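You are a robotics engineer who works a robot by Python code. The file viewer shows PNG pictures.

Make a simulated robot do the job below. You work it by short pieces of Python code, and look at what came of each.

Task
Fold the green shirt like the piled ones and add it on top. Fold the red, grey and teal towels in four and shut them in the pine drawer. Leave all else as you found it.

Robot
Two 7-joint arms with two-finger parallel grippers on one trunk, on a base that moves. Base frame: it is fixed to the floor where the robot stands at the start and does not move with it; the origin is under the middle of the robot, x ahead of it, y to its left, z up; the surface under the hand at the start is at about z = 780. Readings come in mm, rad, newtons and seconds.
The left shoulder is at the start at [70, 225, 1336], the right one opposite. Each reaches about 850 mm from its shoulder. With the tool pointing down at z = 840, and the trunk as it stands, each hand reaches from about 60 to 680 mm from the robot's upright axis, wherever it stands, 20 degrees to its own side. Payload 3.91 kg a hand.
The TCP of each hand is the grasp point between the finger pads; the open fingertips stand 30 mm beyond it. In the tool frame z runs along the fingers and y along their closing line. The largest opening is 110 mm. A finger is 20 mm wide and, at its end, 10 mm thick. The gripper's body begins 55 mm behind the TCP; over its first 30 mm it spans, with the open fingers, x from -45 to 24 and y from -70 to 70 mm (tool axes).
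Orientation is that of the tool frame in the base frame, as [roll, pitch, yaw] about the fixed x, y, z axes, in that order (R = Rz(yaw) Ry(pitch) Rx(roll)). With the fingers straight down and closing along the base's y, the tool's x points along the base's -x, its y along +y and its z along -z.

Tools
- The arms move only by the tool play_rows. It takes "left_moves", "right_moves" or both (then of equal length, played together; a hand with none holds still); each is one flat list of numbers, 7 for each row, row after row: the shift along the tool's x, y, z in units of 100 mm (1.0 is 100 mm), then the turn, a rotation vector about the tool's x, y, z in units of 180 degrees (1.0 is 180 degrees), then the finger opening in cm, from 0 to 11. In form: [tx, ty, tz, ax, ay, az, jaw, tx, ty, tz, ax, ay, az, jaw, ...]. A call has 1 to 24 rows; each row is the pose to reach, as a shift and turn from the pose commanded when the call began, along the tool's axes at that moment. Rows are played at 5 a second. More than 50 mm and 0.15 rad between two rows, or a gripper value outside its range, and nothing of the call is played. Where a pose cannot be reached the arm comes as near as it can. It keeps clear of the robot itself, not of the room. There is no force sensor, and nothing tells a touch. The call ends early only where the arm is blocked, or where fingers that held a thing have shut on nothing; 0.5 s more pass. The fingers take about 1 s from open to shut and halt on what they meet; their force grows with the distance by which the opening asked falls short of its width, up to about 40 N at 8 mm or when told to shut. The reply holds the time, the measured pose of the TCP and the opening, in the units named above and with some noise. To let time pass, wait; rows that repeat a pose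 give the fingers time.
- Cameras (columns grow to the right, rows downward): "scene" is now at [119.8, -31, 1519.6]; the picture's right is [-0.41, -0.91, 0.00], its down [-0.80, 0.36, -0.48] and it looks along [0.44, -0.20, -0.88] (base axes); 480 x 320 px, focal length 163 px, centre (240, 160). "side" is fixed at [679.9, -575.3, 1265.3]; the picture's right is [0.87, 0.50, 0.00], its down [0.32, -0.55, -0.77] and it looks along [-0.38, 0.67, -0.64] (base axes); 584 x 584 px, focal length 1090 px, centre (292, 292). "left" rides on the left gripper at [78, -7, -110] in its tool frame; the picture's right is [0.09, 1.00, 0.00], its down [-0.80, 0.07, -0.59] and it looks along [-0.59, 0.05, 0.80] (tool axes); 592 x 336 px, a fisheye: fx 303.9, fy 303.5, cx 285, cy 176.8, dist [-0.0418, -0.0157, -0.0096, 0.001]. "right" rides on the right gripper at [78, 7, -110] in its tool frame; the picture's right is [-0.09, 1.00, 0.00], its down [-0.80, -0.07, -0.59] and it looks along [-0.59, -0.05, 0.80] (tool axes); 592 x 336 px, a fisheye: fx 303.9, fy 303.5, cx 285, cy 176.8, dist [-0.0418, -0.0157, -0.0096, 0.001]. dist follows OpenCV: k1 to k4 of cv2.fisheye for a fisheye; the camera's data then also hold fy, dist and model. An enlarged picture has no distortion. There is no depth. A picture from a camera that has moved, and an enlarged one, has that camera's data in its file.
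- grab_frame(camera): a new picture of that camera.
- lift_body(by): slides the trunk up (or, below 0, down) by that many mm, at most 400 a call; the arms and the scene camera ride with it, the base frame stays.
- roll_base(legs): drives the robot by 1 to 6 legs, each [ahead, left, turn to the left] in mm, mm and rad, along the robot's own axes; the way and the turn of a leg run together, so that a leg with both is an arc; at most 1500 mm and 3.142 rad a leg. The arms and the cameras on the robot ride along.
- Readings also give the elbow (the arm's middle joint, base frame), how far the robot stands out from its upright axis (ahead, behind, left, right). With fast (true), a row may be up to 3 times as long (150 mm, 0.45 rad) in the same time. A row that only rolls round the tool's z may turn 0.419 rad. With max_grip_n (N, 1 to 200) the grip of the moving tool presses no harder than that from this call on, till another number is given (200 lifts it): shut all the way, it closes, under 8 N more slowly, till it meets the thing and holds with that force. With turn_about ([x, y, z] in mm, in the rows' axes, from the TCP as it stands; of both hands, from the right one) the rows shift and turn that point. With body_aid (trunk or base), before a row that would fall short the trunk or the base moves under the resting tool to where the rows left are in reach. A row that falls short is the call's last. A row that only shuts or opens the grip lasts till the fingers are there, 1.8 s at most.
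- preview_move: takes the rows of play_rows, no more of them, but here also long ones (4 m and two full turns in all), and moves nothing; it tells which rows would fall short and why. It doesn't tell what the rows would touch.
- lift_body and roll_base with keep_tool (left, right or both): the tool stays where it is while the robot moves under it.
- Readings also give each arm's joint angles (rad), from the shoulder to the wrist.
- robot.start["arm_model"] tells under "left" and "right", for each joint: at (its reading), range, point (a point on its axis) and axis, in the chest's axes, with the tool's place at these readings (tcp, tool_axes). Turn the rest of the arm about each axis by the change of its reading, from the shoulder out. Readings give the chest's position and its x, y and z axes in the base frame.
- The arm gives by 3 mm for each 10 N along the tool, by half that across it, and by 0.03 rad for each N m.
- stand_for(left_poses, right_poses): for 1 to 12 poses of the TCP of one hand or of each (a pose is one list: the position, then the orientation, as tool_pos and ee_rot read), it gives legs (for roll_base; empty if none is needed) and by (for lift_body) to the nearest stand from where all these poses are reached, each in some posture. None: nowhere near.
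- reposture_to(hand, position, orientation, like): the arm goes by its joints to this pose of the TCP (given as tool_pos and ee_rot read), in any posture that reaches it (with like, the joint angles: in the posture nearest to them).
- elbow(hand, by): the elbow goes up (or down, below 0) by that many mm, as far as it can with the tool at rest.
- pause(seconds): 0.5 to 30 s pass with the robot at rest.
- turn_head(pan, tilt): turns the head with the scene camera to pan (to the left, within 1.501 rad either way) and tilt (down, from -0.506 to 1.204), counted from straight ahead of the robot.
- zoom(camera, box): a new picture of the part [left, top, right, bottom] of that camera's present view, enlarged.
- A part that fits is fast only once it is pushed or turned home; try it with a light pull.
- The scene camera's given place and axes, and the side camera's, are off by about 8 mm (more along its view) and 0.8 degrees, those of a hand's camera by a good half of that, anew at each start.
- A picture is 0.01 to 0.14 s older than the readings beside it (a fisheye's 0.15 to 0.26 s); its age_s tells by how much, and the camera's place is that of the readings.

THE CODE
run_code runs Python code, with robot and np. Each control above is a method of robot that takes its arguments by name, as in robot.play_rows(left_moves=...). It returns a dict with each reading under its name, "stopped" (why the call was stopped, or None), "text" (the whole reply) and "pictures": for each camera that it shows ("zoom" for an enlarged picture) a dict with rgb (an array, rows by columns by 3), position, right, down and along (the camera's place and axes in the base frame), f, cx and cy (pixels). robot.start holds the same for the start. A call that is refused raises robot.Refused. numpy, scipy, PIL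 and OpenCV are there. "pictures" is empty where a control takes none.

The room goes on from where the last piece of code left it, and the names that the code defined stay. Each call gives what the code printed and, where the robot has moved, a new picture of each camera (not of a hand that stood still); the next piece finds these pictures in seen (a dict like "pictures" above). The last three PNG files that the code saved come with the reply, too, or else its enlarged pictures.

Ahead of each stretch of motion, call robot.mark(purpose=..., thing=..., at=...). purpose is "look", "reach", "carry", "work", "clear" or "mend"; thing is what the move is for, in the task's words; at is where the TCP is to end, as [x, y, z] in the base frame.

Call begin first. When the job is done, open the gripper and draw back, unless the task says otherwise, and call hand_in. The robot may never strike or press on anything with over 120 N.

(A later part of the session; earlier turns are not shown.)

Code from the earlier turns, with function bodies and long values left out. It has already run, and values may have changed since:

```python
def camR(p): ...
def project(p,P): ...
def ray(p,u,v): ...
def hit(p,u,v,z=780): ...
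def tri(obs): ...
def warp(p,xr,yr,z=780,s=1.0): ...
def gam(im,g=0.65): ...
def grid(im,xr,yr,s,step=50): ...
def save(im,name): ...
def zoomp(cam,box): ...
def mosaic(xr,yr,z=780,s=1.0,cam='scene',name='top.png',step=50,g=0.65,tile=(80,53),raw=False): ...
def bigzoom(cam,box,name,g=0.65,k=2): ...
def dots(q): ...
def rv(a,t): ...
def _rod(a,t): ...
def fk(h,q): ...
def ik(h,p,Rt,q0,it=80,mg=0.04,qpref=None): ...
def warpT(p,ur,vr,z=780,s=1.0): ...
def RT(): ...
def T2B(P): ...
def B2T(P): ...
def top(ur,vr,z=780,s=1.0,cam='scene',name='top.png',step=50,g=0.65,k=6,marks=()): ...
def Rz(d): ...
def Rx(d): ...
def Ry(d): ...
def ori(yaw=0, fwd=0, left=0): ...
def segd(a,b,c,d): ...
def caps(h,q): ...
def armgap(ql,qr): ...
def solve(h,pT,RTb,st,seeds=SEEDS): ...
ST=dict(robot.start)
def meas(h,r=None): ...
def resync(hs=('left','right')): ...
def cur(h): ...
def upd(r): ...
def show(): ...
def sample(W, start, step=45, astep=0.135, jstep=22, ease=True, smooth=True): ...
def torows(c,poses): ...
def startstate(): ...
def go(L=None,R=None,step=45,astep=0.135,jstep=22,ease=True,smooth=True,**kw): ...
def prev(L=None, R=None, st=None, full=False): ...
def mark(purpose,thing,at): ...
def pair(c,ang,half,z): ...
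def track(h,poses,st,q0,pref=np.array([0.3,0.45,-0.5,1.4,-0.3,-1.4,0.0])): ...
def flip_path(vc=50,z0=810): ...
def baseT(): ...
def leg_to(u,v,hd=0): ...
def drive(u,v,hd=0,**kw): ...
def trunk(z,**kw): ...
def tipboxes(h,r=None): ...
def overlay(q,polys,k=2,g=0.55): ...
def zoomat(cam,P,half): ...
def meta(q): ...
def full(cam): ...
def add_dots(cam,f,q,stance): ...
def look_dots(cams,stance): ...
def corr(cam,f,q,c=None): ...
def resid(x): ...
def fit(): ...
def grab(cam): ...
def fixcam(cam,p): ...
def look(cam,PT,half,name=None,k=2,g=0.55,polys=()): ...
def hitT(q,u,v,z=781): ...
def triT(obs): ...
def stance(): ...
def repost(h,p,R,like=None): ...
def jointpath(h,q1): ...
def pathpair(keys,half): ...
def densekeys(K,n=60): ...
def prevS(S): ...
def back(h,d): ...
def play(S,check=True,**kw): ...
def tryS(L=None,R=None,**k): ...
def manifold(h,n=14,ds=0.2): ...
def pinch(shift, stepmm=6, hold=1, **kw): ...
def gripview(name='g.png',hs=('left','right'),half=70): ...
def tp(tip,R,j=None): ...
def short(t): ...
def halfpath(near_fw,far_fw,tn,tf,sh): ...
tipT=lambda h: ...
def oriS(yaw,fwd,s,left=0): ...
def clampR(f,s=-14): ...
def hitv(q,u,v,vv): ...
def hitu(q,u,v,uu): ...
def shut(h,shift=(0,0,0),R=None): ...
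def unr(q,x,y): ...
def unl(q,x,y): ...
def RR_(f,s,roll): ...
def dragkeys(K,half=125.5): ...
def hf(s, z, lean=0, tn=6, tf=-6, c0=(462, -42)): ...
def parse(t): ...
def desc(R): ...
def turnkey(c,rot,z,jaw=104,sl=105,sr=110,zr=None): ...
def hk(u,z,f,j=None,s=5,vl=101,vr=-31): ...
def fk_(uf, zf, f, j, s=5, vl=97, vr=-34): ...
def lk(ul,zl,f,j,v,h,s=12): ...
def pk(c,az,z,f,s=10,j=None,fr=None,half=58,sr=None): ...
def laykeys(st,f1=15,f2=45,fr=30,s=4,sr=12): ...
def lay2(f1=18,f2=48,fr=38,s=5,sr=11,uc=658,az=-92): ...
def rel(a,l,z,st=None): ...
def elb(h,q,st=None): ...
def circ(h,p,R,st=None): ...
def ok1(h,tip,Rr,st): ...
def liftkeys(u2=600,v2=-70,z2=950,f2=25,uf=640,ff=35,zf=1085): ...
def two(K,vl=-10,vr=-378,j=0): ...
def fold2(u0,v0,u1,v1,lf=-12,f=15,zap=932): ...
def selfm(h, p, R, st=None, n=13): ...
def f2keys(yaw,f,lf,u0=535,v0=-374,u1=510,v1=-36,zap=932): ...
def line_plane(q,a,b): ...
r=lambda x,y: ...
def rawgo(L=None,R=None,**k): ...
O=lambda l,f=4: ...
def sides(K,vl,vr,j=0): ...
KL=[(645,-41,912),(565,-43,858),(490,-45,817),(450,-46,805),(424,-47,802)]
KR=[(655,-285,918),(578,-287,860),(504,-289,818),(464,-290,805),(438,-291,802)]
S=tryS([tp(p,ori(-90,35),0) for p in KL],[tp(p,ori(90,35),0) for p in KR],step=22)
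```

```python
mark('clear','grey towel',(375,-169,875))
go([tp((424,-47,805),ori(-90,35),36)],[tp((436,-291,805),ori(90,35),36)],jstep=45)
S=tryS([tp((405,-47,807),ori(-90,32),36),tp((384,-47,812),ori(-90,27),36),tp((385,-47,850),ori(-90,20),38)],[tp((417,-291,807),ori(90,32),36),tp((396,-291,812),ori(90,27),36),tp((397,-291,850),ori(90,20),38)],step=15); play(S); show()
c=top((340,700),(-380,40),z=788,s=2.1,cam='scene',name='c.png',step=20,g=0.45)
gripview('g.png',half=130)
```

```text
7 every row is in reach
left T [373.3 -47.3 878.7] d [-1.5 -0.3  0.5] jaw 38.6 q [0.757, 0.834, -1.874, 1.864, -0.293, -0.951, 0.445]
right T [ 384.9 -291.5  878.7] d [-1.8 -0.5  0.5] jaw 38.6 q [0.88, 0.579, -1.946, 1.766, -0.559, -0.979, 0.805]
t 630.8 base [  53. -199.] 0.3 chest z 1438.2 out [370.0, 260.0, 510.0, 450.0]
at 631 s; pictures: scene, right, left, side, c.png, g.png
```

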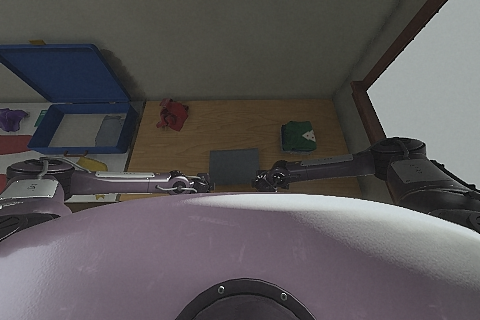

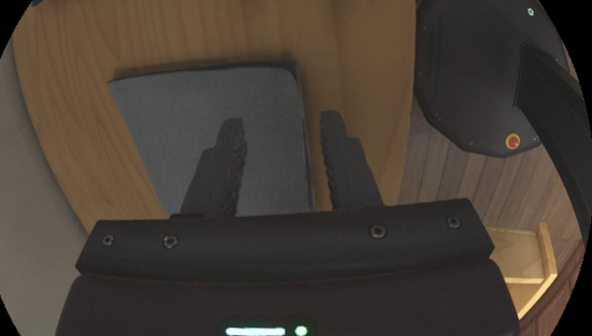

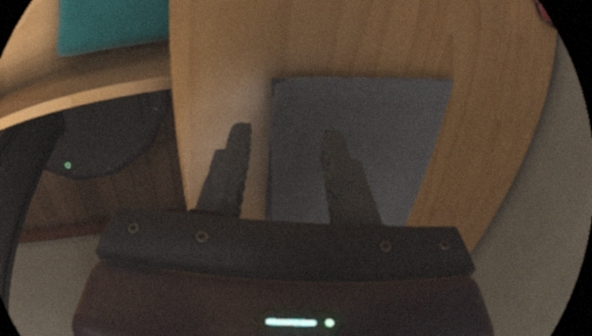

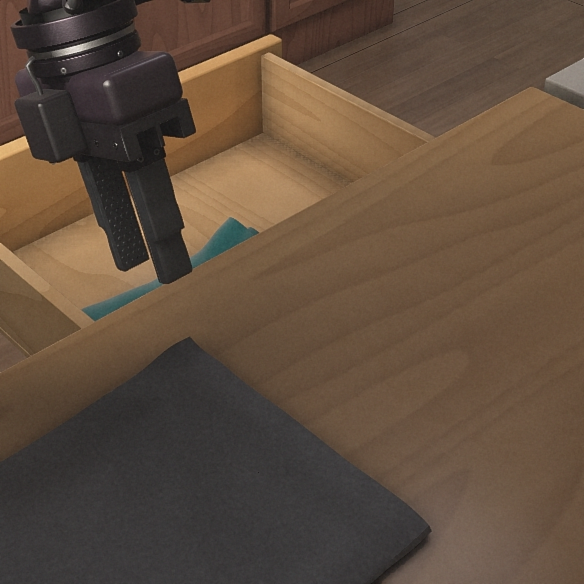

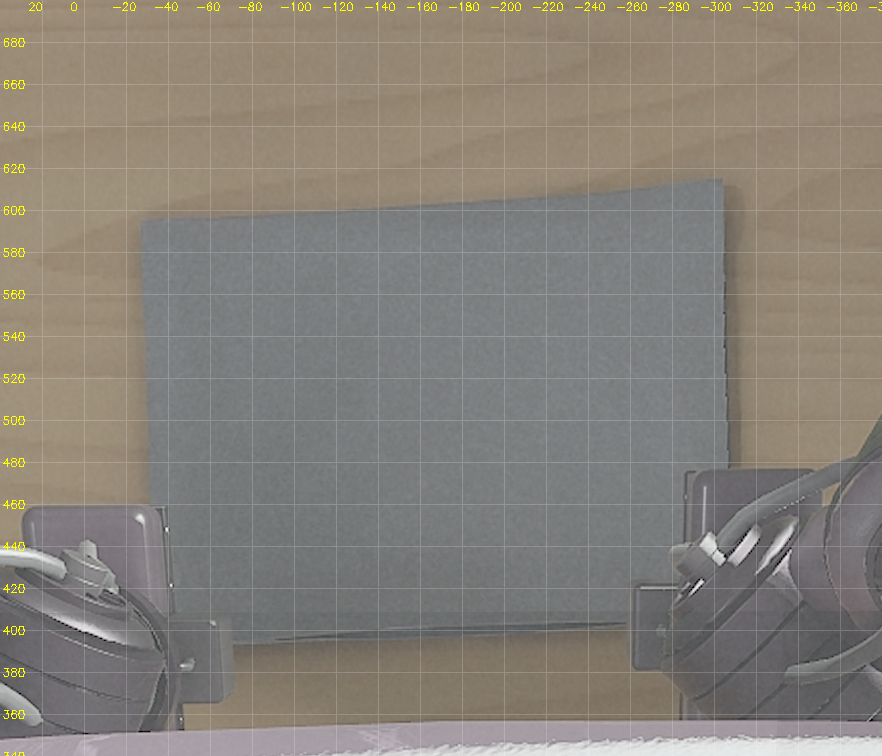

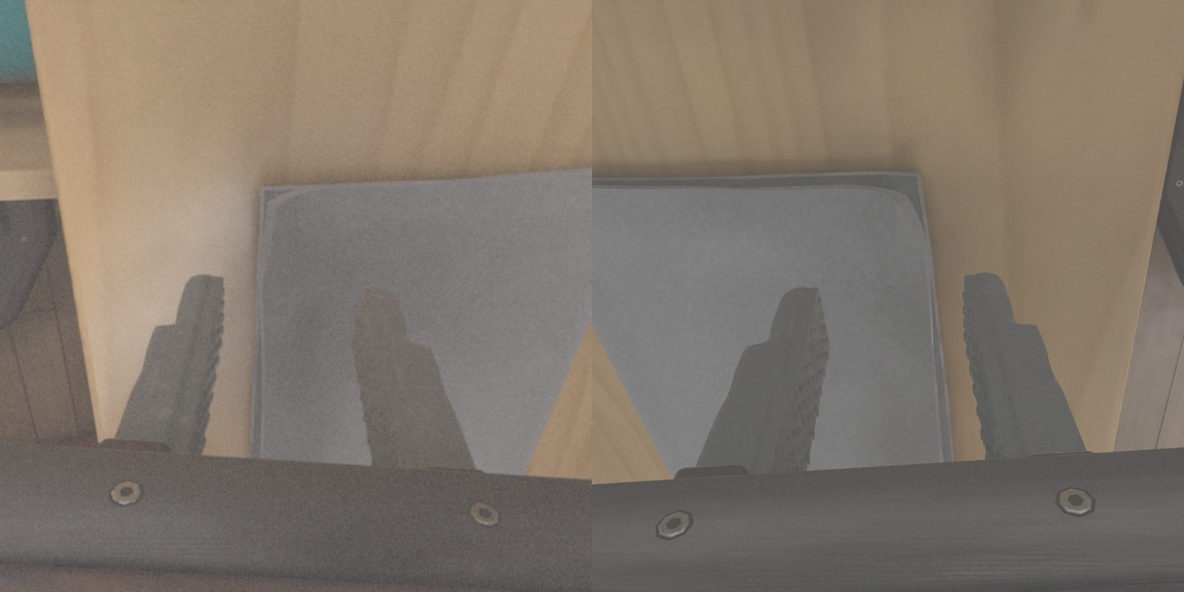

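```python
def f2pair(pn,pf,qn,qf,zap=880,lf=-15,az0=0,az1=0,s=3):
    # near (left hand) and far (right hand) tips from p to q; returns key lists after the pinch
    KL=[];KR=[]
    for t,z,l in [(0.04,800,4),(0.27,(788+zap)/2+4,2),(0.5,zap,0),(0.72,(800+zap)/2,lf*0.4),(0.9,812,lf*0.8),(1,807,lf)]:
        a=az0+(az1-az0)*t
        n=np.array(pn)+(np.array(qn)-pn)*t; f=np.array(pf)+(np.array(qf)-pf)*t
        KL.append(tp((*n,z),Rz(a)@ori(0,s,l),0)); KR.append(tp((*f,z),Rz(a)@ori(180,-s,l),0))
    return KL,KR
for st in [(100,-200,22,1320),(100,-200,15,1320),(130,-200,22,1340),(100,-200,28,1340)]:
    KL,KR=f2pair((427,-272),(594,-269),(412,-66),(575,-62))
    L=[tp((400,-100,860),ori(-40,10),44),tp((427,-291,830),ori(0,3,5),44),tp((427,-291,784),ori(0,3,5),44)]+KL+[tp((412,-25,815),ori(0,3,-5),40)]
    R=[tp((520,-330,860),ori(135,10),44),tp((594,-288,830),ori(180,-3,5),44),tp((594,-288,784),ori(180,-3,5),44)]+KR+[tp((575,-21,815),ori(180,-3,-5),40)]
    print(st,short(prev(L,R,st=st)))
```

```text
(100, -200, 22, 1320) left: row 2, 3, 4, 5 (row 2: the arm would meet the robot's body
(100, -200, 15, 1320) left: row 2, 3, 4 (row 2: the arm would meet the robot's body | right: row 9, 10 (row 9: the arm can't take that pose from this posture
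(130, -200, 22, 1340) left: row 2, 3, 4 (row 2: the arm would meet the robot's body
(100, -200, 28, 1340) left: row 2, 3, 4, 5 (row 2: the arm would meet the robot's body
at 631 s; pictures: scene, side
```

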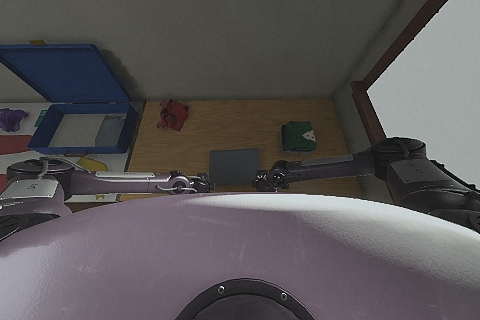

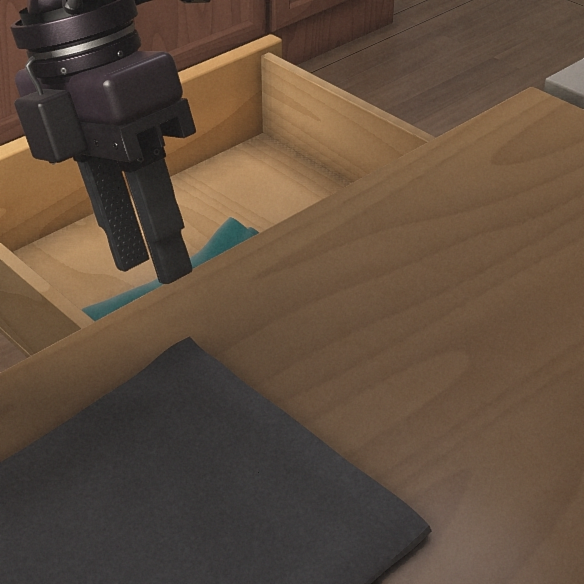

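```python
for st in [(100,-320,25,1330),(80,-300,20,1330),(100,-280,15,1330),(100,-250,10,1320),(120,-230,5,1320),(80,-340,30,1330),(100,-300,20,1360)]:
    print(st,short(prev(L,R,st=st)))
```

```text
(100, -320, 25, 1330) right: row 8, 9, 10 (row 8: the arm would meet the robot's body
(80, -300, 20, 1330) right: row 8, 9, 10 (row 8: the arm would meet the robot's body
(100, -280, 15, 1330) right: row 8, 9, 10 (row 8: the arm would meet the robot's body
(100, -250, 10, 1320) right: row 8, 9, 10 (row 8: the arm would meet the robot's body
(120, -230, 5, 1320) left: row 8, 9 (row 8: the arm would meet the robot's body | right: row 8, 9, 10 (row 8: the arm would meet the robot's body
(80, -340, 30, 1330) right: row 9, 10 (row 9: the arm would meet the robot's body
(100, -300, 20, 1360) right: row 8, 9, 10 (row 8: the arm would meet the robot's body
at 631 s; pictures: scene, side
```

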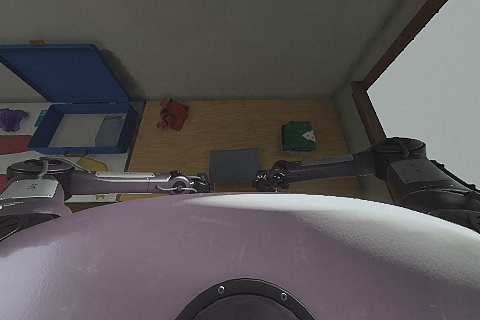

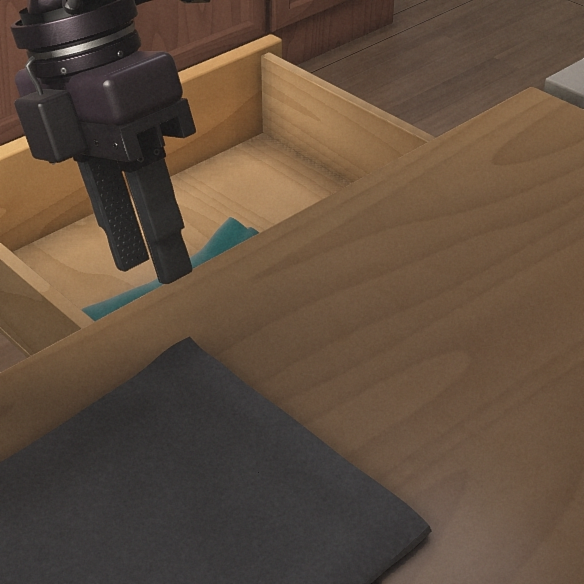

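```python
def f2all(lf,fn=3,ff=-3):
    KL,KR=f2pair((427,-272),(594,-269),(412,-66),(575,-62),lf=lf)
    KL=[tp(p+30*Rr[:,2],ori(0,fn,l),0) for (p,Rr,j),l in zip(KL,(4,2,0,lf*.4,lf*.8,lf))]
    KR=[tp(p+30*Rr[:,2],ori(180,ff,l),0) for (p,Rr,j),l in zip(KR,(4,2,0,lf*.4,lf*.8,lf))]
    L=[tp((400,-100,860),ori(-40,10),44),tp((427,-291,830),ori(0,fn,5),44),tp((427,-291,784),ori(0,fn,5),44)]+KL+[tp((412,-28,815),ori(0,fn,lf+8),40)]
    R=[tp((520,-330,860),ori(135,10),44),tp((594,-288,830),ori(180,ff,5),44),tp((594,-288,784),ori(180,ff,5),44)]+KR+[tp((575,-24,815),ori(180,ff,lf+8),40)]
    return L,R
for lf,fn,ff in [(-5,0,0),(-10,0,0)]:
  for st in [(100,-320,25,1330),(100,-340,32,1330),(80,-340,30,1330),(100,-370,38,1330),(100,-300,22,1330),(120,-340,32,1360)]:
    print(lf,st,short(prev(*f2all(lf,fn,ff),st=st)))
```

```text
-5 (100, -320, 25, 1330) right: row 9, 10 (row 9: the arm would meet the robot's body
-5 (100, -340, 32, 1330) OK
-5 (80, -340, 30, 1330) OK
-5 (100, -370, 38, 1330) left: row 3 (row 3: the arm would meet the robot's body
-5 (100, -300, 22, 1330) right: row 9 (row 9: the arm would meet the robot's body
-5 (120, -340, 32, 1360) OK
-10 (100, -320, 25, 1330) right: row 8, 9, 10 (row 8: the arm would meet the robot's body
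-10 (100, -340, 32, 1330) OK
-10 (80, -340, 30, 1330) right: row 10 (row 10: the arm would meet the robot's body
-10 (100, -370, 38, 1330) left: row 3 (row 3: the arm would meet the robot's body
-10 (100, -300, 22, 1330) right: row 8, 9, 10 (row 8: the arm would meet the robot's body
-10 (120, -340, 32, 1360) OK
at 631 s; pictures: scene, side
```

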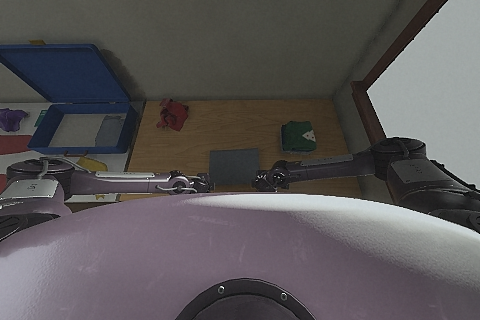

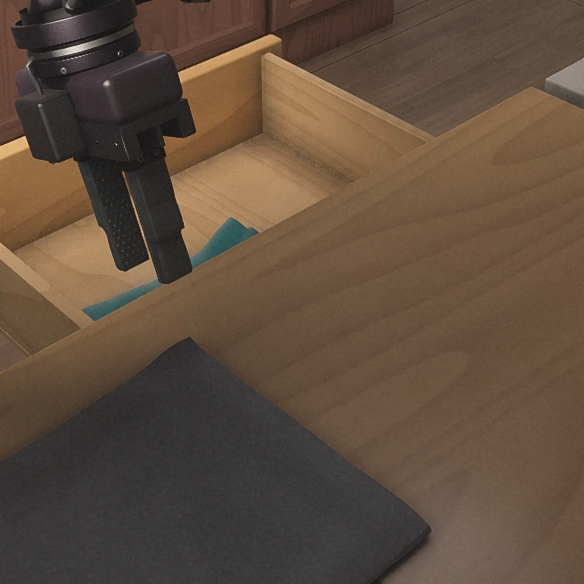

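```python
mark('reach','grey towel',(510,-290,815))
trunk(1345,keep_tool='both'); show()
drive(110,-338,32); show(); print('elbows',B2T(ST['left_elbow']),B2T(ST['right_elbow']))
c=top((340,700),(-380,40),z=788,s=2.1,cam='scene',name='c.png',step=20,g=0.45)
L,R=f2all(-10,0,0)
L[0]=tp((375,-170,855),ori(-25,8),44); R[0]=tp((525,-270,855),ori(150,8),44)
S=tryS(L,R)
```

```text
left T [373.9 -47.1 879. ] d [0. 0. 0.] jaw 38.6 q [0.785, 0.951, -1.651, 2.138, -0.77, -1.035, 0.744]
right T [ 385.4 -291.2  879.5] d [0. 0. 0.] jaw 38.6 q [0.874, 0.653, -1.672, 2.012, -1.101, -1.049, 1.133]
t 632.7 base [  53. -199.] 0.3 chest z 1347.1 out [370.0, 260.0, 520.0, 460.0]
left T [300.  -42.6 878.3] d [0. 0. 0.] jaw 38.6 q [0.785, 0.949, -1.653, 2.136, -0.768, -1.035, 0.742]
right T [ 438.5 -244.   879.1] d [0. 0. 0.] jaw 38.6 q [0.874, 0.653, -1.674, 2.012, -1.098, -1.049, 1.131]
t 634.8 base [ 116. -340.] 32.2 chest z 1347.2 out [370.0, 260.0, 520.0, 460.0]
elbows [  42.11  153.   1211.  ] [ 541.41 -536.13 1185.  ]
21 every row is in reach
at 635 s; pictures: scene, right, left, side, c.png
```

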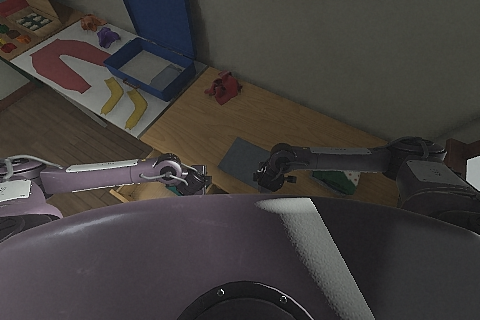

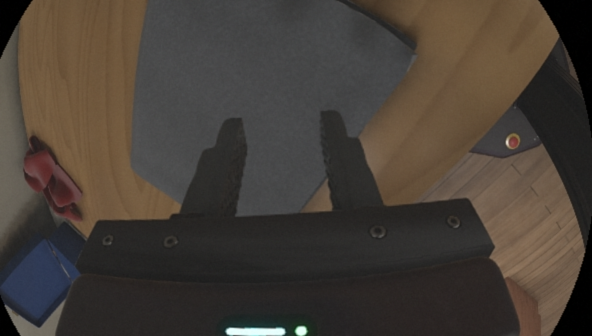

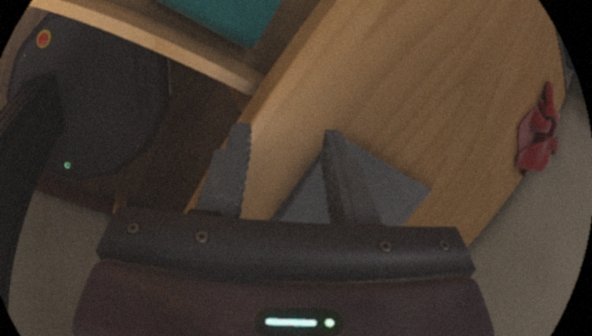

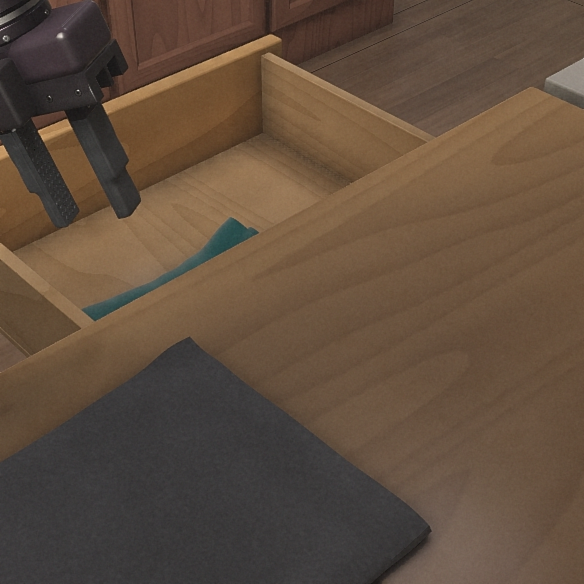

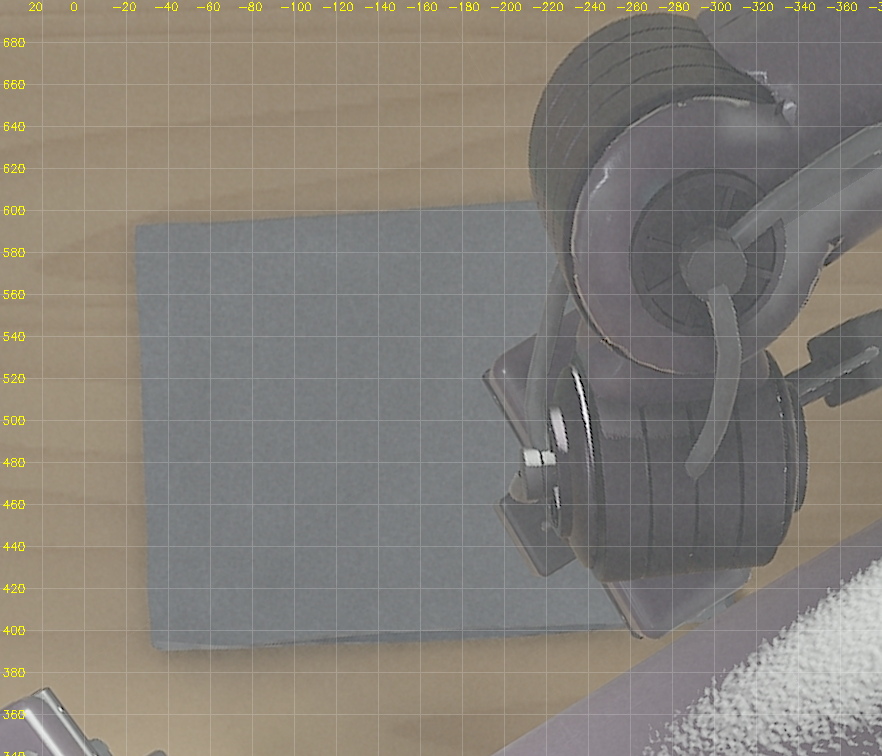

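```python
RN=Rz(1.5)@ori(0,0,5); RF=Rz(1.5)@ori(180,0,5)
S=tryS([L[0],tp((429,-293,825),RN,44),tp((429,-293,806),RN,44)],[R[0],tp((590,-288,825),RF,44),tp((590,-288,806),RF,44)],step=38)
play(S); show()
a=top((380,490),(-350,-240),z=786,s=5,cam='left',name='a.png',step=10,k=4,g=0.45)
b=top((535,645),(-350,-240),z=786,s=5,cam='right',name='b.png',step=10,k=4,g=0.45)
gripview('g.png',half=100)
```

```text
11 every row is in reach
left T [ 429.7 -295.7  836.2] d [ 0.7 -0.1  0.3] jaw 44.9 q [0.99, -0.269, -1.857, 1.169, -1.314, -0.525, 2.517]
right T [ 590.5 -290.5  835.2] d [ 0.5  0.1 -0.7] jaw 44.5 q [1.077, 0.805, -1.731, 1.578, -0.953, -0.311, -0.36]
t 638.1 base [ 116. -341.] 32.2 chest z 1347.4 out [520.0, 260.0, 290.0, 500.0]
at 638 s; pictures: scene, right, left, side, a.png, b.png, g.png
```

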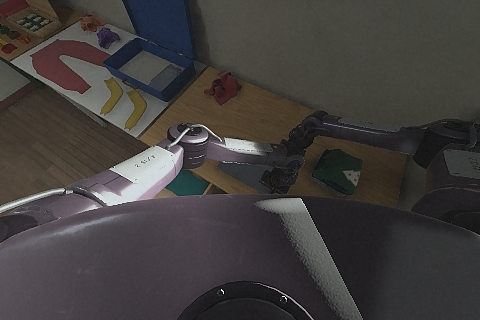

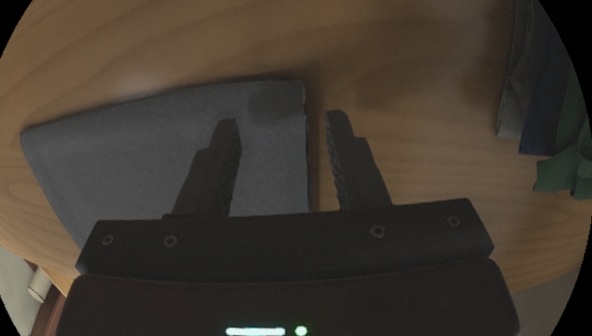

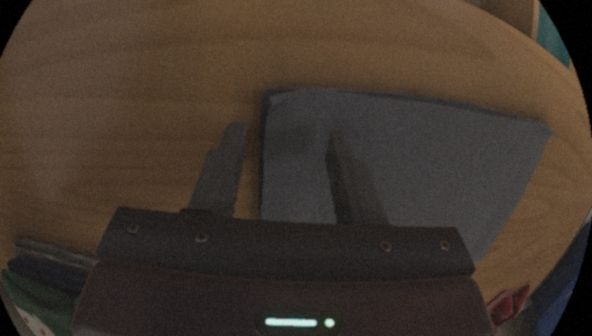

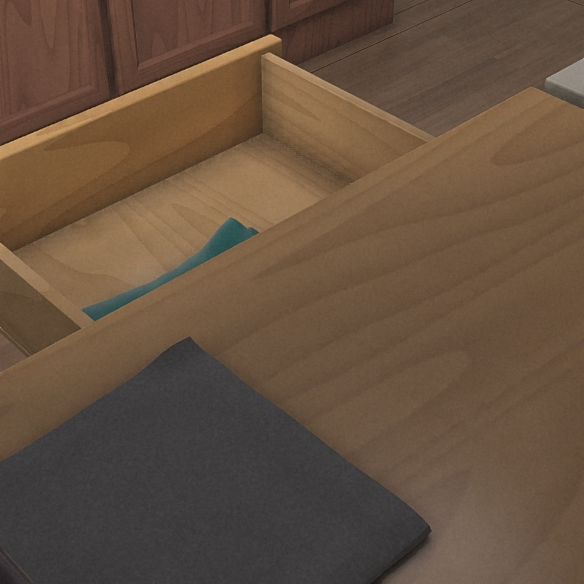

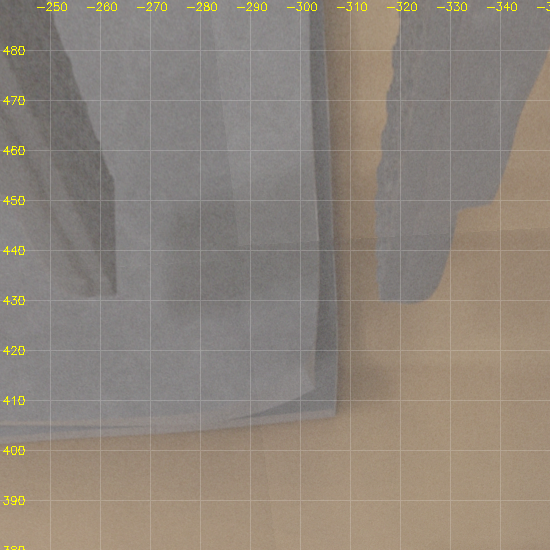

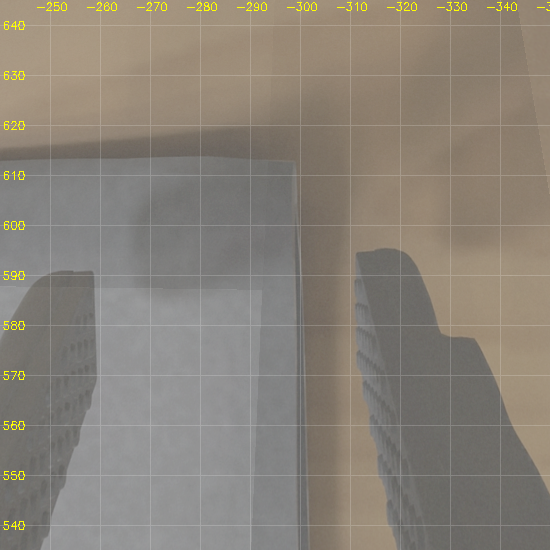

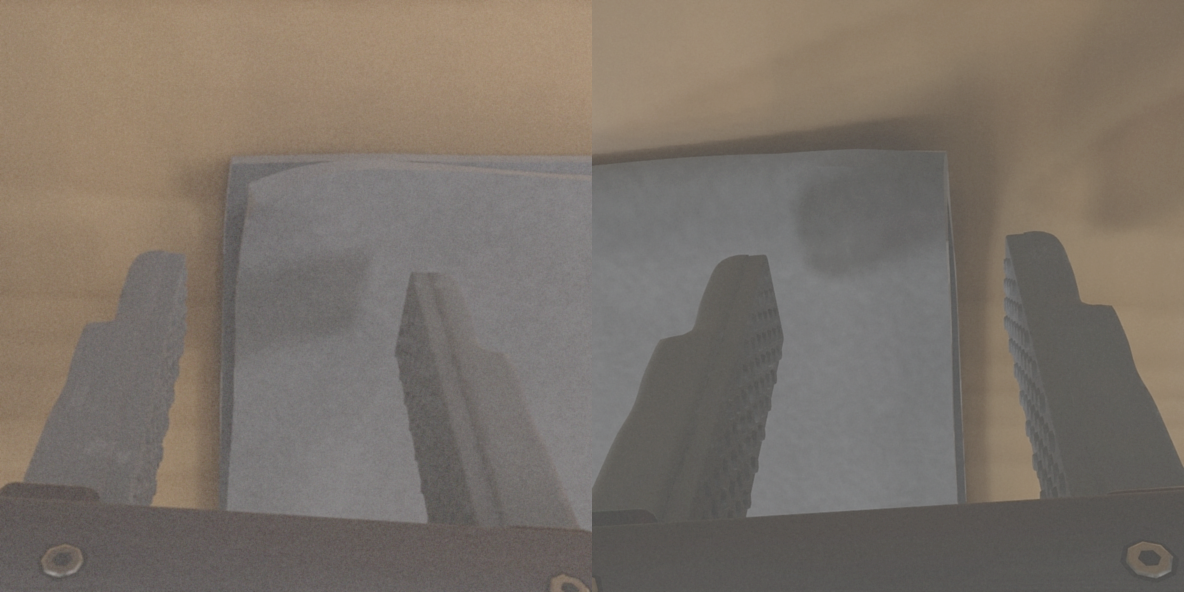

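```python
go([tp((428,-290,795),RN,44),tp((428,-290,783.6),RN,44)],[tp((590,-283,795),RF,44),tp((590,-283,784),RF,44)],step=12); show()
yv=RN[:,1]*np.sign(RN[1,1])
pinch({'left':18*yv+[0,0,-0.5],'right':18*yv+[0,0,-0.5]},stepmm=6); show()
gripview('g.png',half=100)
```

```text
left T [ 428.7 -292.1  814.7] d [0.7 0.5 1.2] jaw 44.9 q [0.958, -0.272, -1.89, 1.112, -1.255, -0.531, 2.461]
right T [ 590.6 -285.5  814.4] d [0.5 0.1 0.5] jaw 41.7 q [1.044, 0.761, -1.74, 1.503, -0.906, -0.302, -0.394]
t 639.4 base [ 116. -341.] 32.2 chest z 1347.4 out [520.0, 260.0, 290.0, 490.0]
left T [ 428.6 -275.8  815.6] d [ 1.  -1.2  1. ] jaw 10.5 q [0.974, -0.215, -1.88, 1.162, -1.246, -0.527, 2.445]
right T [ 589.8 -268.2  815.5] d [ 0.2 -0.5  0.5] jaw 9.0 q [1.047, 0.71, -1.73, 1.47, -0.929, -0.305, -0.37]
t 641.9 base [ 116. -341.] 32.2 chest z 1347.4 out [530.0, 260.0, 290.0, 480.0]
at 642 s; pictures: scene, right, left, side, g.png
```

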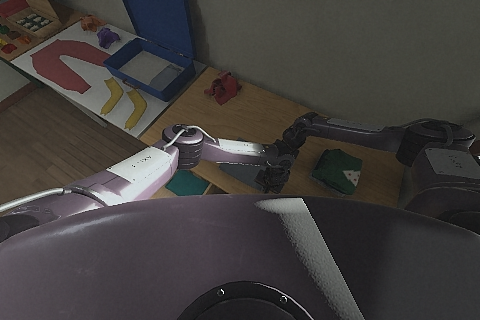

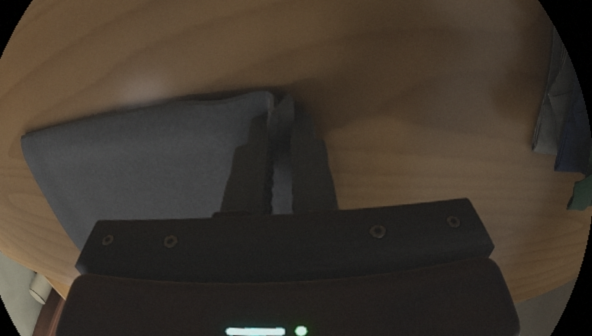

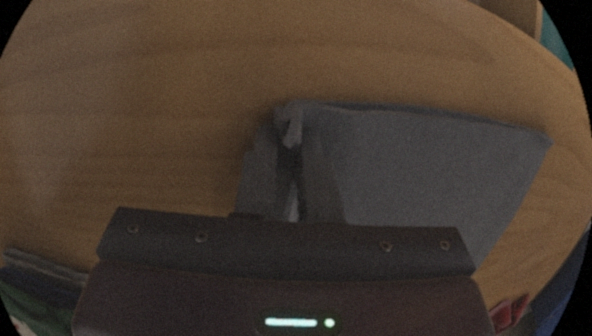

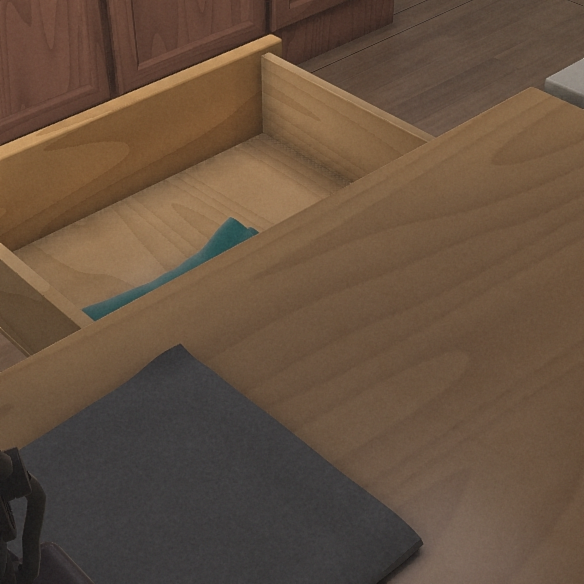

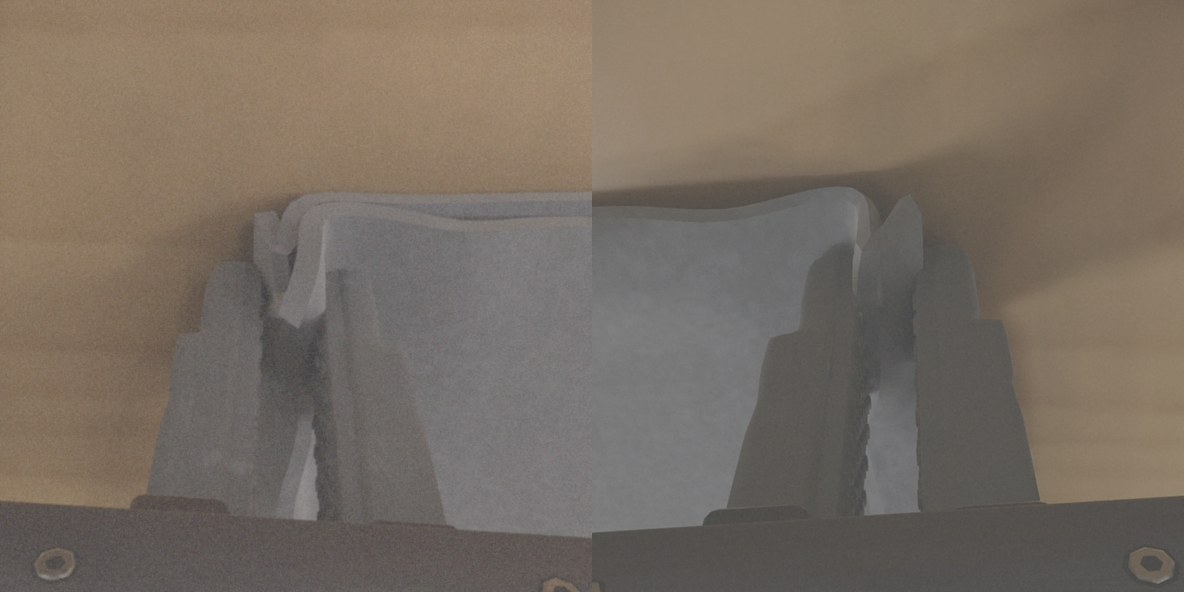

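```python
show()
```

```text
left T [ 428.6 -275.8  815.6] d [ 1.  -1.2  1. ] jaw 10.5 q [0.974, -0.215, -1.88, 1.162, -1.246, -0.527, 2.445]
right T [ 589.8 -268.2  815.5] d [ 0.2 -0.5  0.5] jaw 9.0 q [1.047, 0.71, -1.73, 1.47, -0.929, -0.305, -0.37]
t 641.9 base [ 116. -341.] 32.2 chest z 1347.4 out [530.0, 260.0, 290.0, 480.0]
at 642 s; pictures: none, as the robot has not moved
```

```python
_=top((350,700),(-350,50),z=786,s=2.0,cam='scene',name='a.png',step=25)
_=top((350,700),(-350,50),z=786,s=2.0,cam='side',name='b.png',step=25)
```

```text
at 642 s; pictures: a.png, b.png
```

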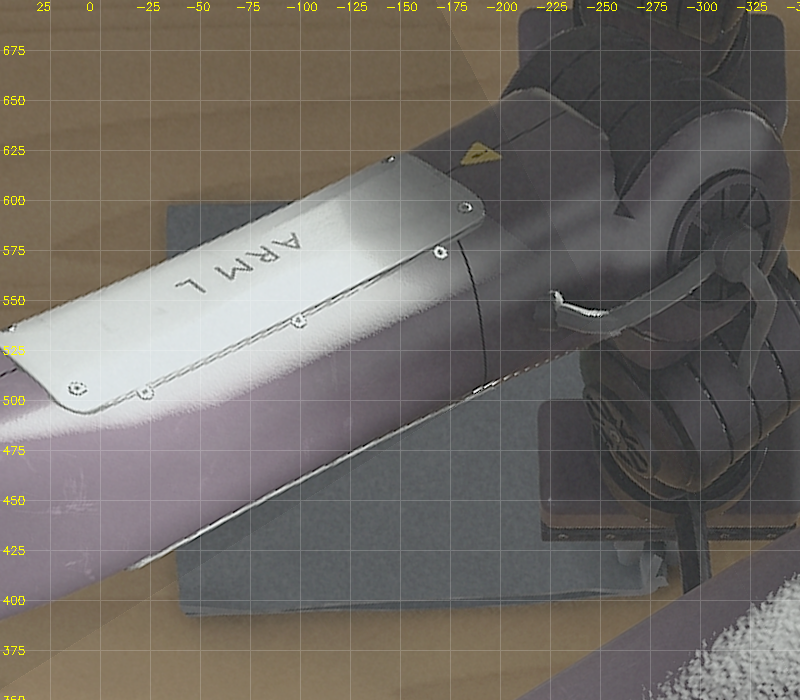

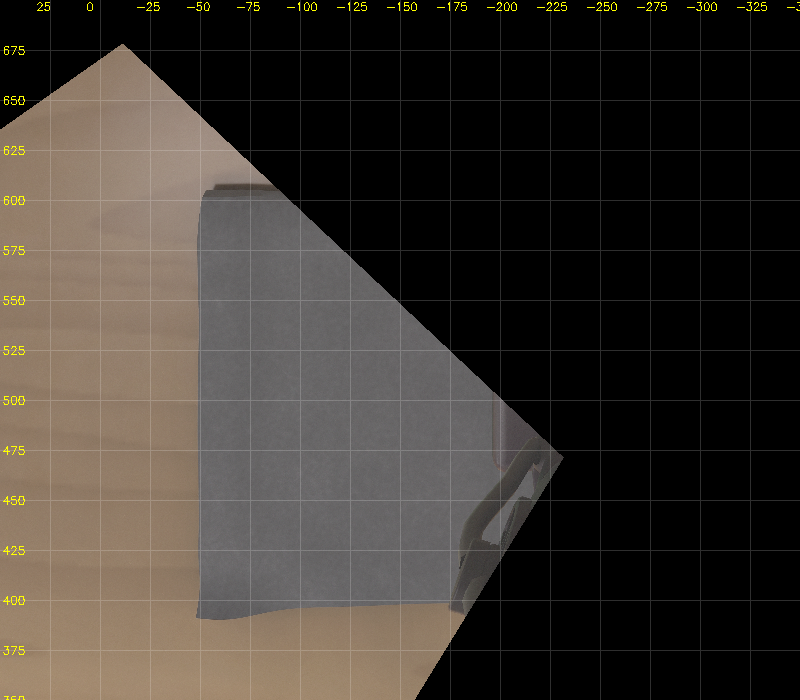

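```python
KL,KR=f2pair((428,-273),(590,-265),(414,-77),(576,-70),zap=880,lf=-10,s=0)
mark('work','grey towel',(414,-77,837))
S=tryS(KL,KR,step=30)
r=play(S); show()
_=top((350,700),(-350,50),z=786,s=2.0,cam='scene',name='a.png',step=25)
_=top((350,700),(-350,50),z=790,s=2.0,cam='side',name='b.png',step=25)
```

```text
11 every row is in reach
left T [414.4 -70.9 837.9] d [0.4 0.9 1.4] jaw 10.1 q [1.18, 0.464, -1.883, 1.522, -0.979, -0.173, 2.023]
right T [575.9 -63.4 836.7] d [-0.1  1.4  0.2] jaw 8.2 q [0.668, -0.201, -0.454, 0.661, -0.499, -1.478, -1.623]
t 647.4 base [ 116. -341.] 32.2 chest z 1346.5 out [640.0, 260.0, 420.0, 290.0]
at 647 s; pictures: scene, right, left, side, a.png, b.png
```

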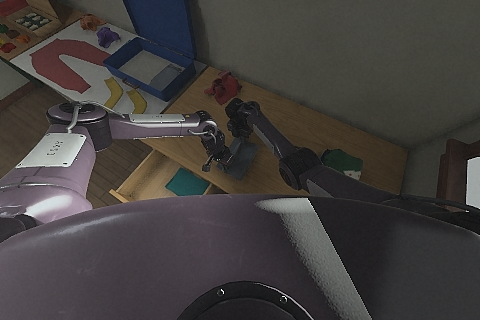

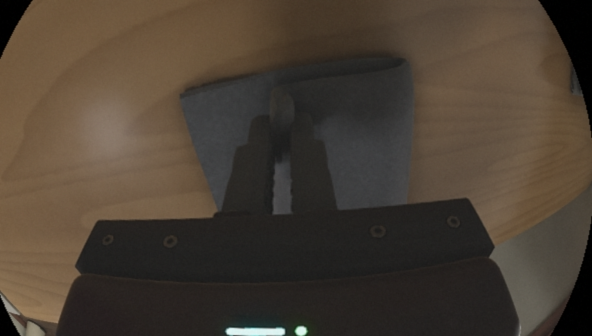

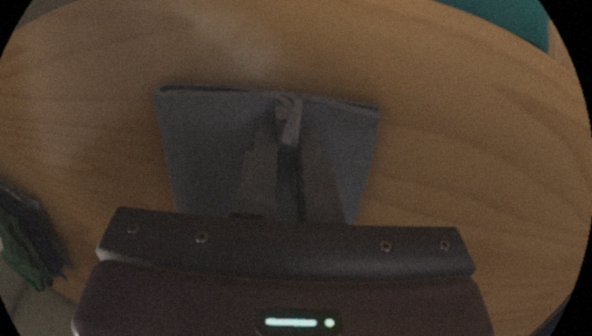

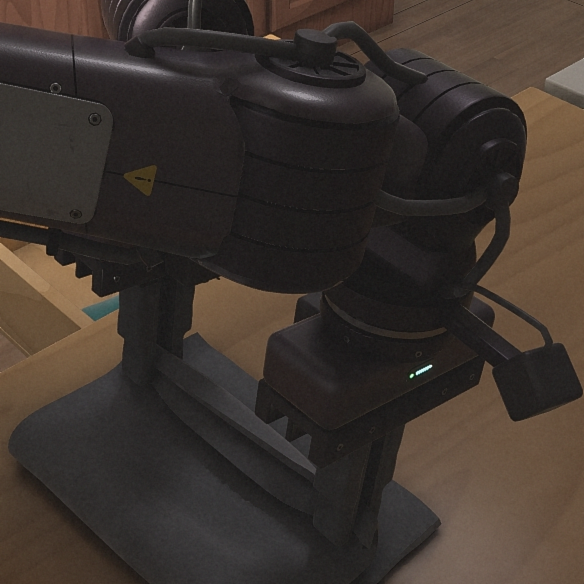

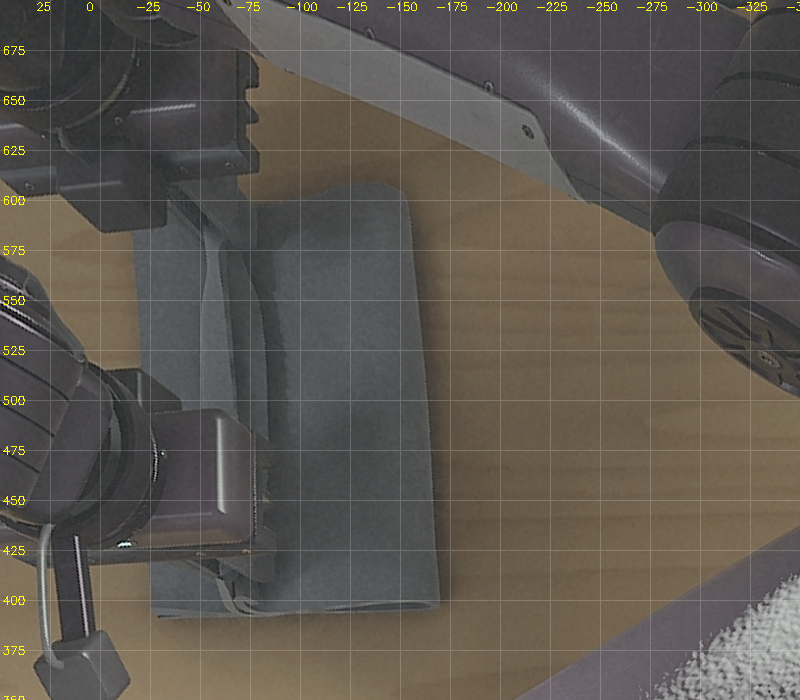

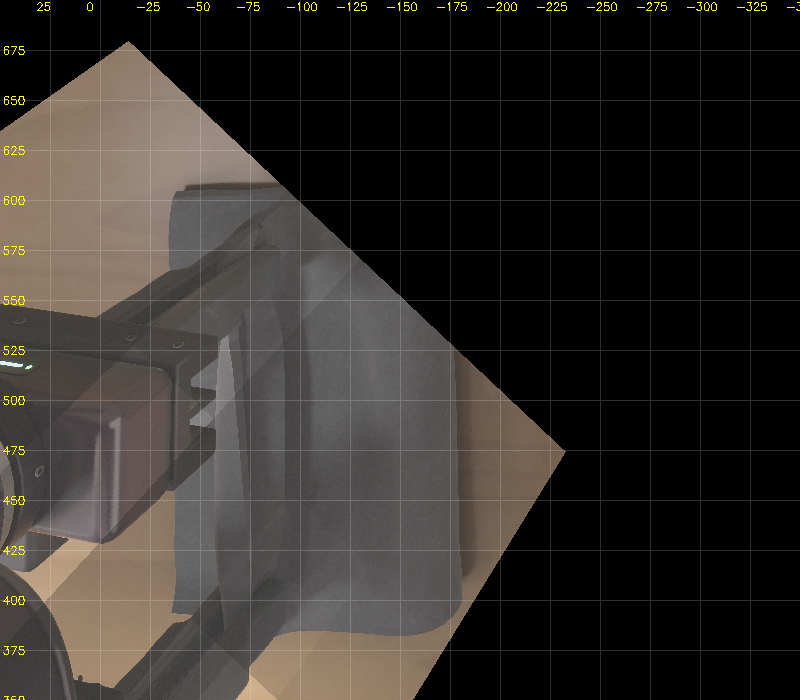

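```python
RNl=lambda l:Rz(1.5)@ori(0,0,l); RFl=lambda l:Rz(1.5)@ori(180,0,l)
L=[tp((414,-66,805),RNl(-10),0)]; Rr_=[tp((576,-57,805),RFl(-10),0)]
r=go(L,Rr_,step=15)
gripview('g.png',('left','right'),70)
_=top((350,700),(-250,50),z=786,s=2.0,cam='scene',name='a.png',step=25)
show()
```

```text
left T [413.7 -59.3 835.5] d [-0.1  1.5  1. ] jaw 10.1 q [1.176, 0.487, -1.88, 1.515, -0.969, -0.168, 2.016]
right T [575.4 -49.2 834.7] d [-0.4  2.6  0.2] jaw 8.2 q [0.728, -0.234, -0.475, 0.555, -0.466, -1.426, -1.655]
t 648.0 base [ 116. -341.] 32.2 chest z 1346.4 out [650.0, 260.0, 430.0, 290.0]
at 648 s; pictures: scene, right, left, side, g.png, a.png
```

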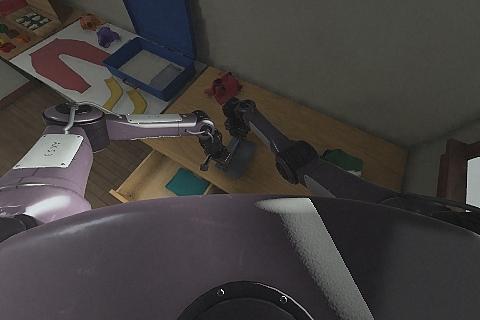

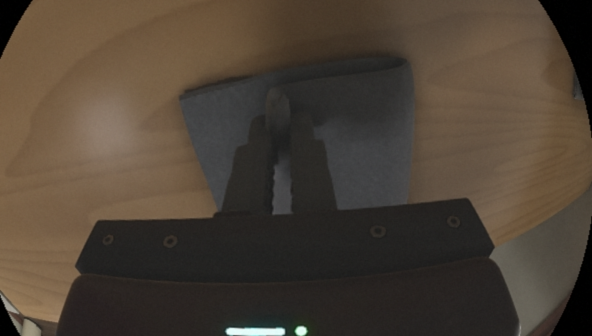

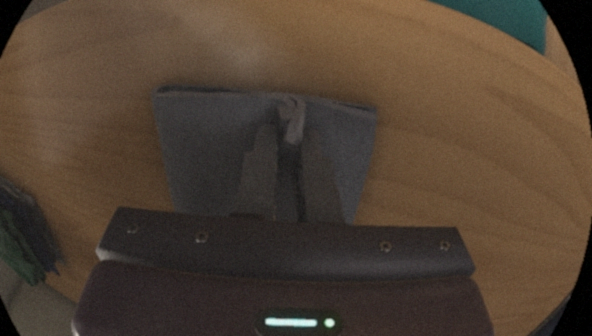

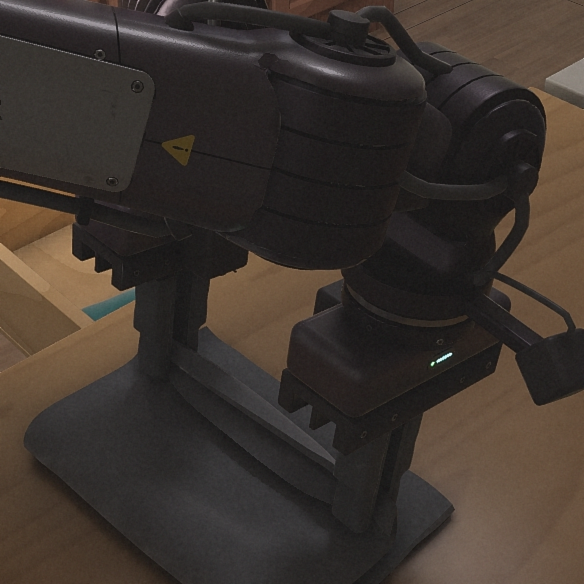

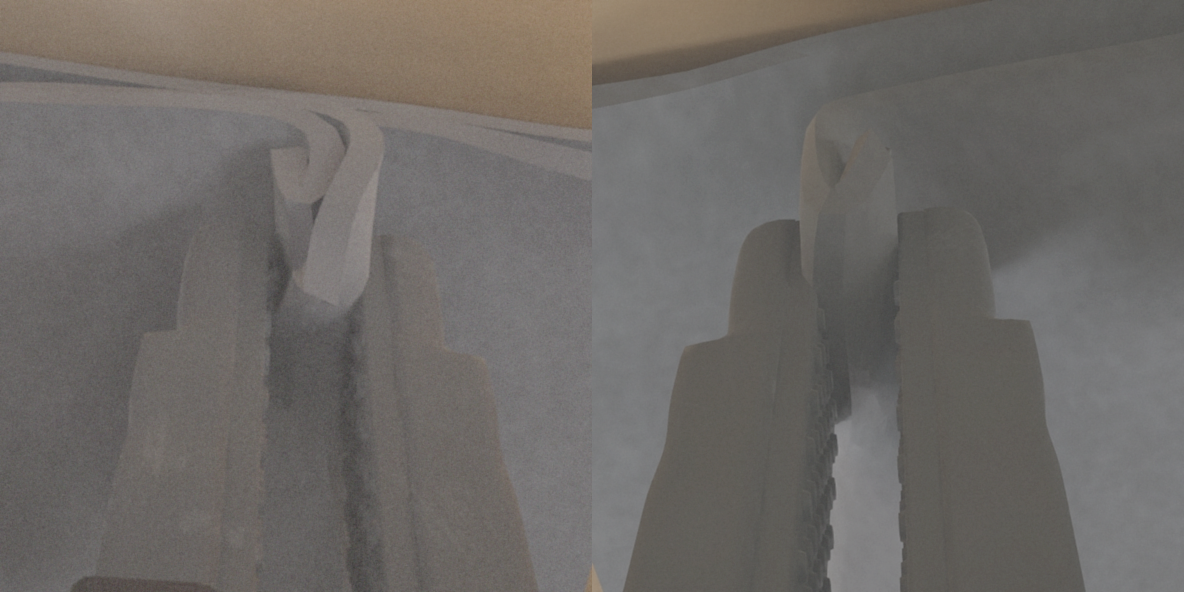

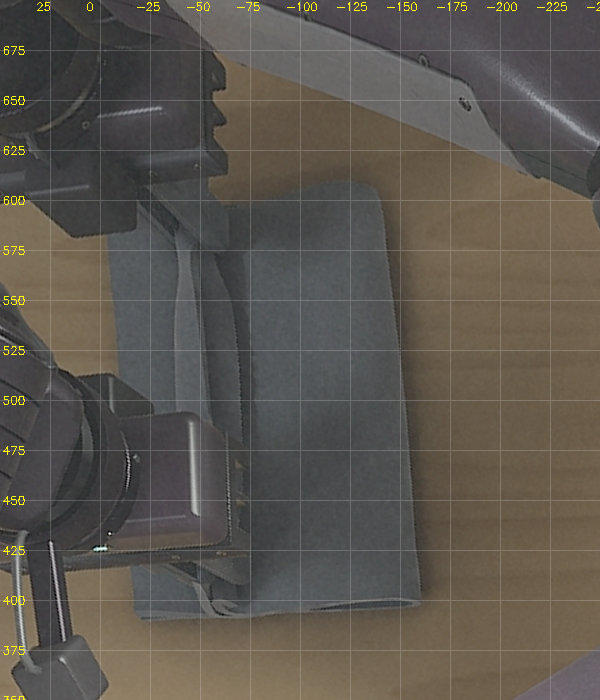

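```python
mark('work','grey towel',(414,-45,836))
L=[tp((414,-65,826),RNl(-6),0),tp((414,-55,832),RNl(-6),0),tp((414,-50,822),RNl(-8),0),tp((414,-49,806),RNl(-10),0)]
Rr_=[tp((576,-56,826),RFl(-6),0),tp((576,-45,832),RFl(-6),0),tp((576,-39,822),RFl(-8),0),tp((576,-38,806),RFl(-10),0)]
r=go(L,Rr_,step=15)
_=top((350,700),(-250,50),z=786,s=2.0,cam='scene',name='a.png',step=25)
show()
```

```text
right hand would fall short: row 5, 6 (row 5: the arm would meet the robot's body; short by 9.0 mm and 0.017 rad; the last pose is in reach with the trunk moved by -100.0 mm; with body_aid the robot looks for a place from which the rows are in reach)
Traceback (most recent call last):
  File "code272", line 4, in <module>
    r=go(L,Rr_,step=15)
  File "code8", line 65, in go
    return play(sample(W,startstate(),step,astep,jstep,ease,smooth),**kw)
  File "code36", line 6, in play
    if 'every row is in reach' not in t: print(t); raise RuntimeError('preview failed, nothing moved')
                                                   ^^^^^^^^^^^^^^^^^^^^^^^^^^^^^^^^^^^^^^^^^^^^^^^^^^^
RuntimeError: preview failed, nothing moved
at 648 s; pictures: scene, side
```

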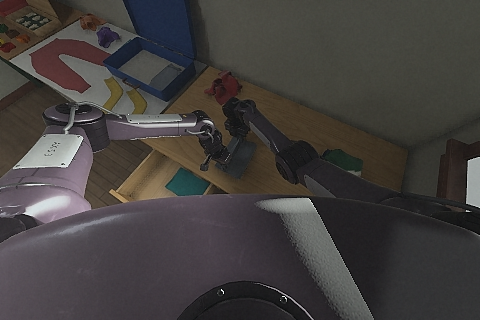

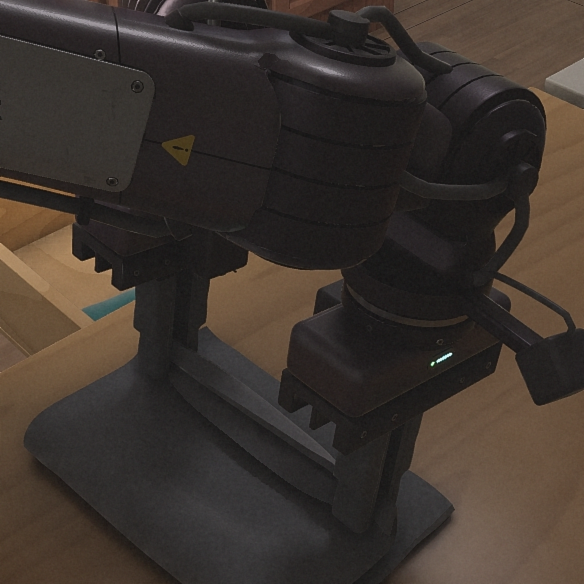

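```python
for l,s in [(-4,0),(0,0),(0,4),(-4,4),(4,0)]:
    RF2=Rz(1.5)@ori(180,s,l); RN2=RNl(l)
    L=[tp((414,-65,826),RNl((l-10)/2),0),tp((414,-55,832),RN2,0),tp((414,-50,822),RN2,0),tp((414,-49,806),RN2,0),tp((414,-10,815),RNl(l+6),40)]
    Rr_=[tp((576,-56,826),Rz(1.5)@ori(180,s/2,(l-10)/2),0),tp((576,-45,832),RF2,0),tp((576,-39,822),RF2,0),tp((576,-38,806),RF2,0),tp((576,2,815),Rz(1.5)@ori(180,s,l+10),40)]
    print(l,s,end=' '); tryS(L,Rr_,step=15)
```

```text
-4 0 8 every row is in reach
0 0 8 every row is in reach
0 4 8 every row is in reach
-4 4 8 every row is in reach
4 0 8 every row is in reach
at 648 s; pictures: scene, side
```

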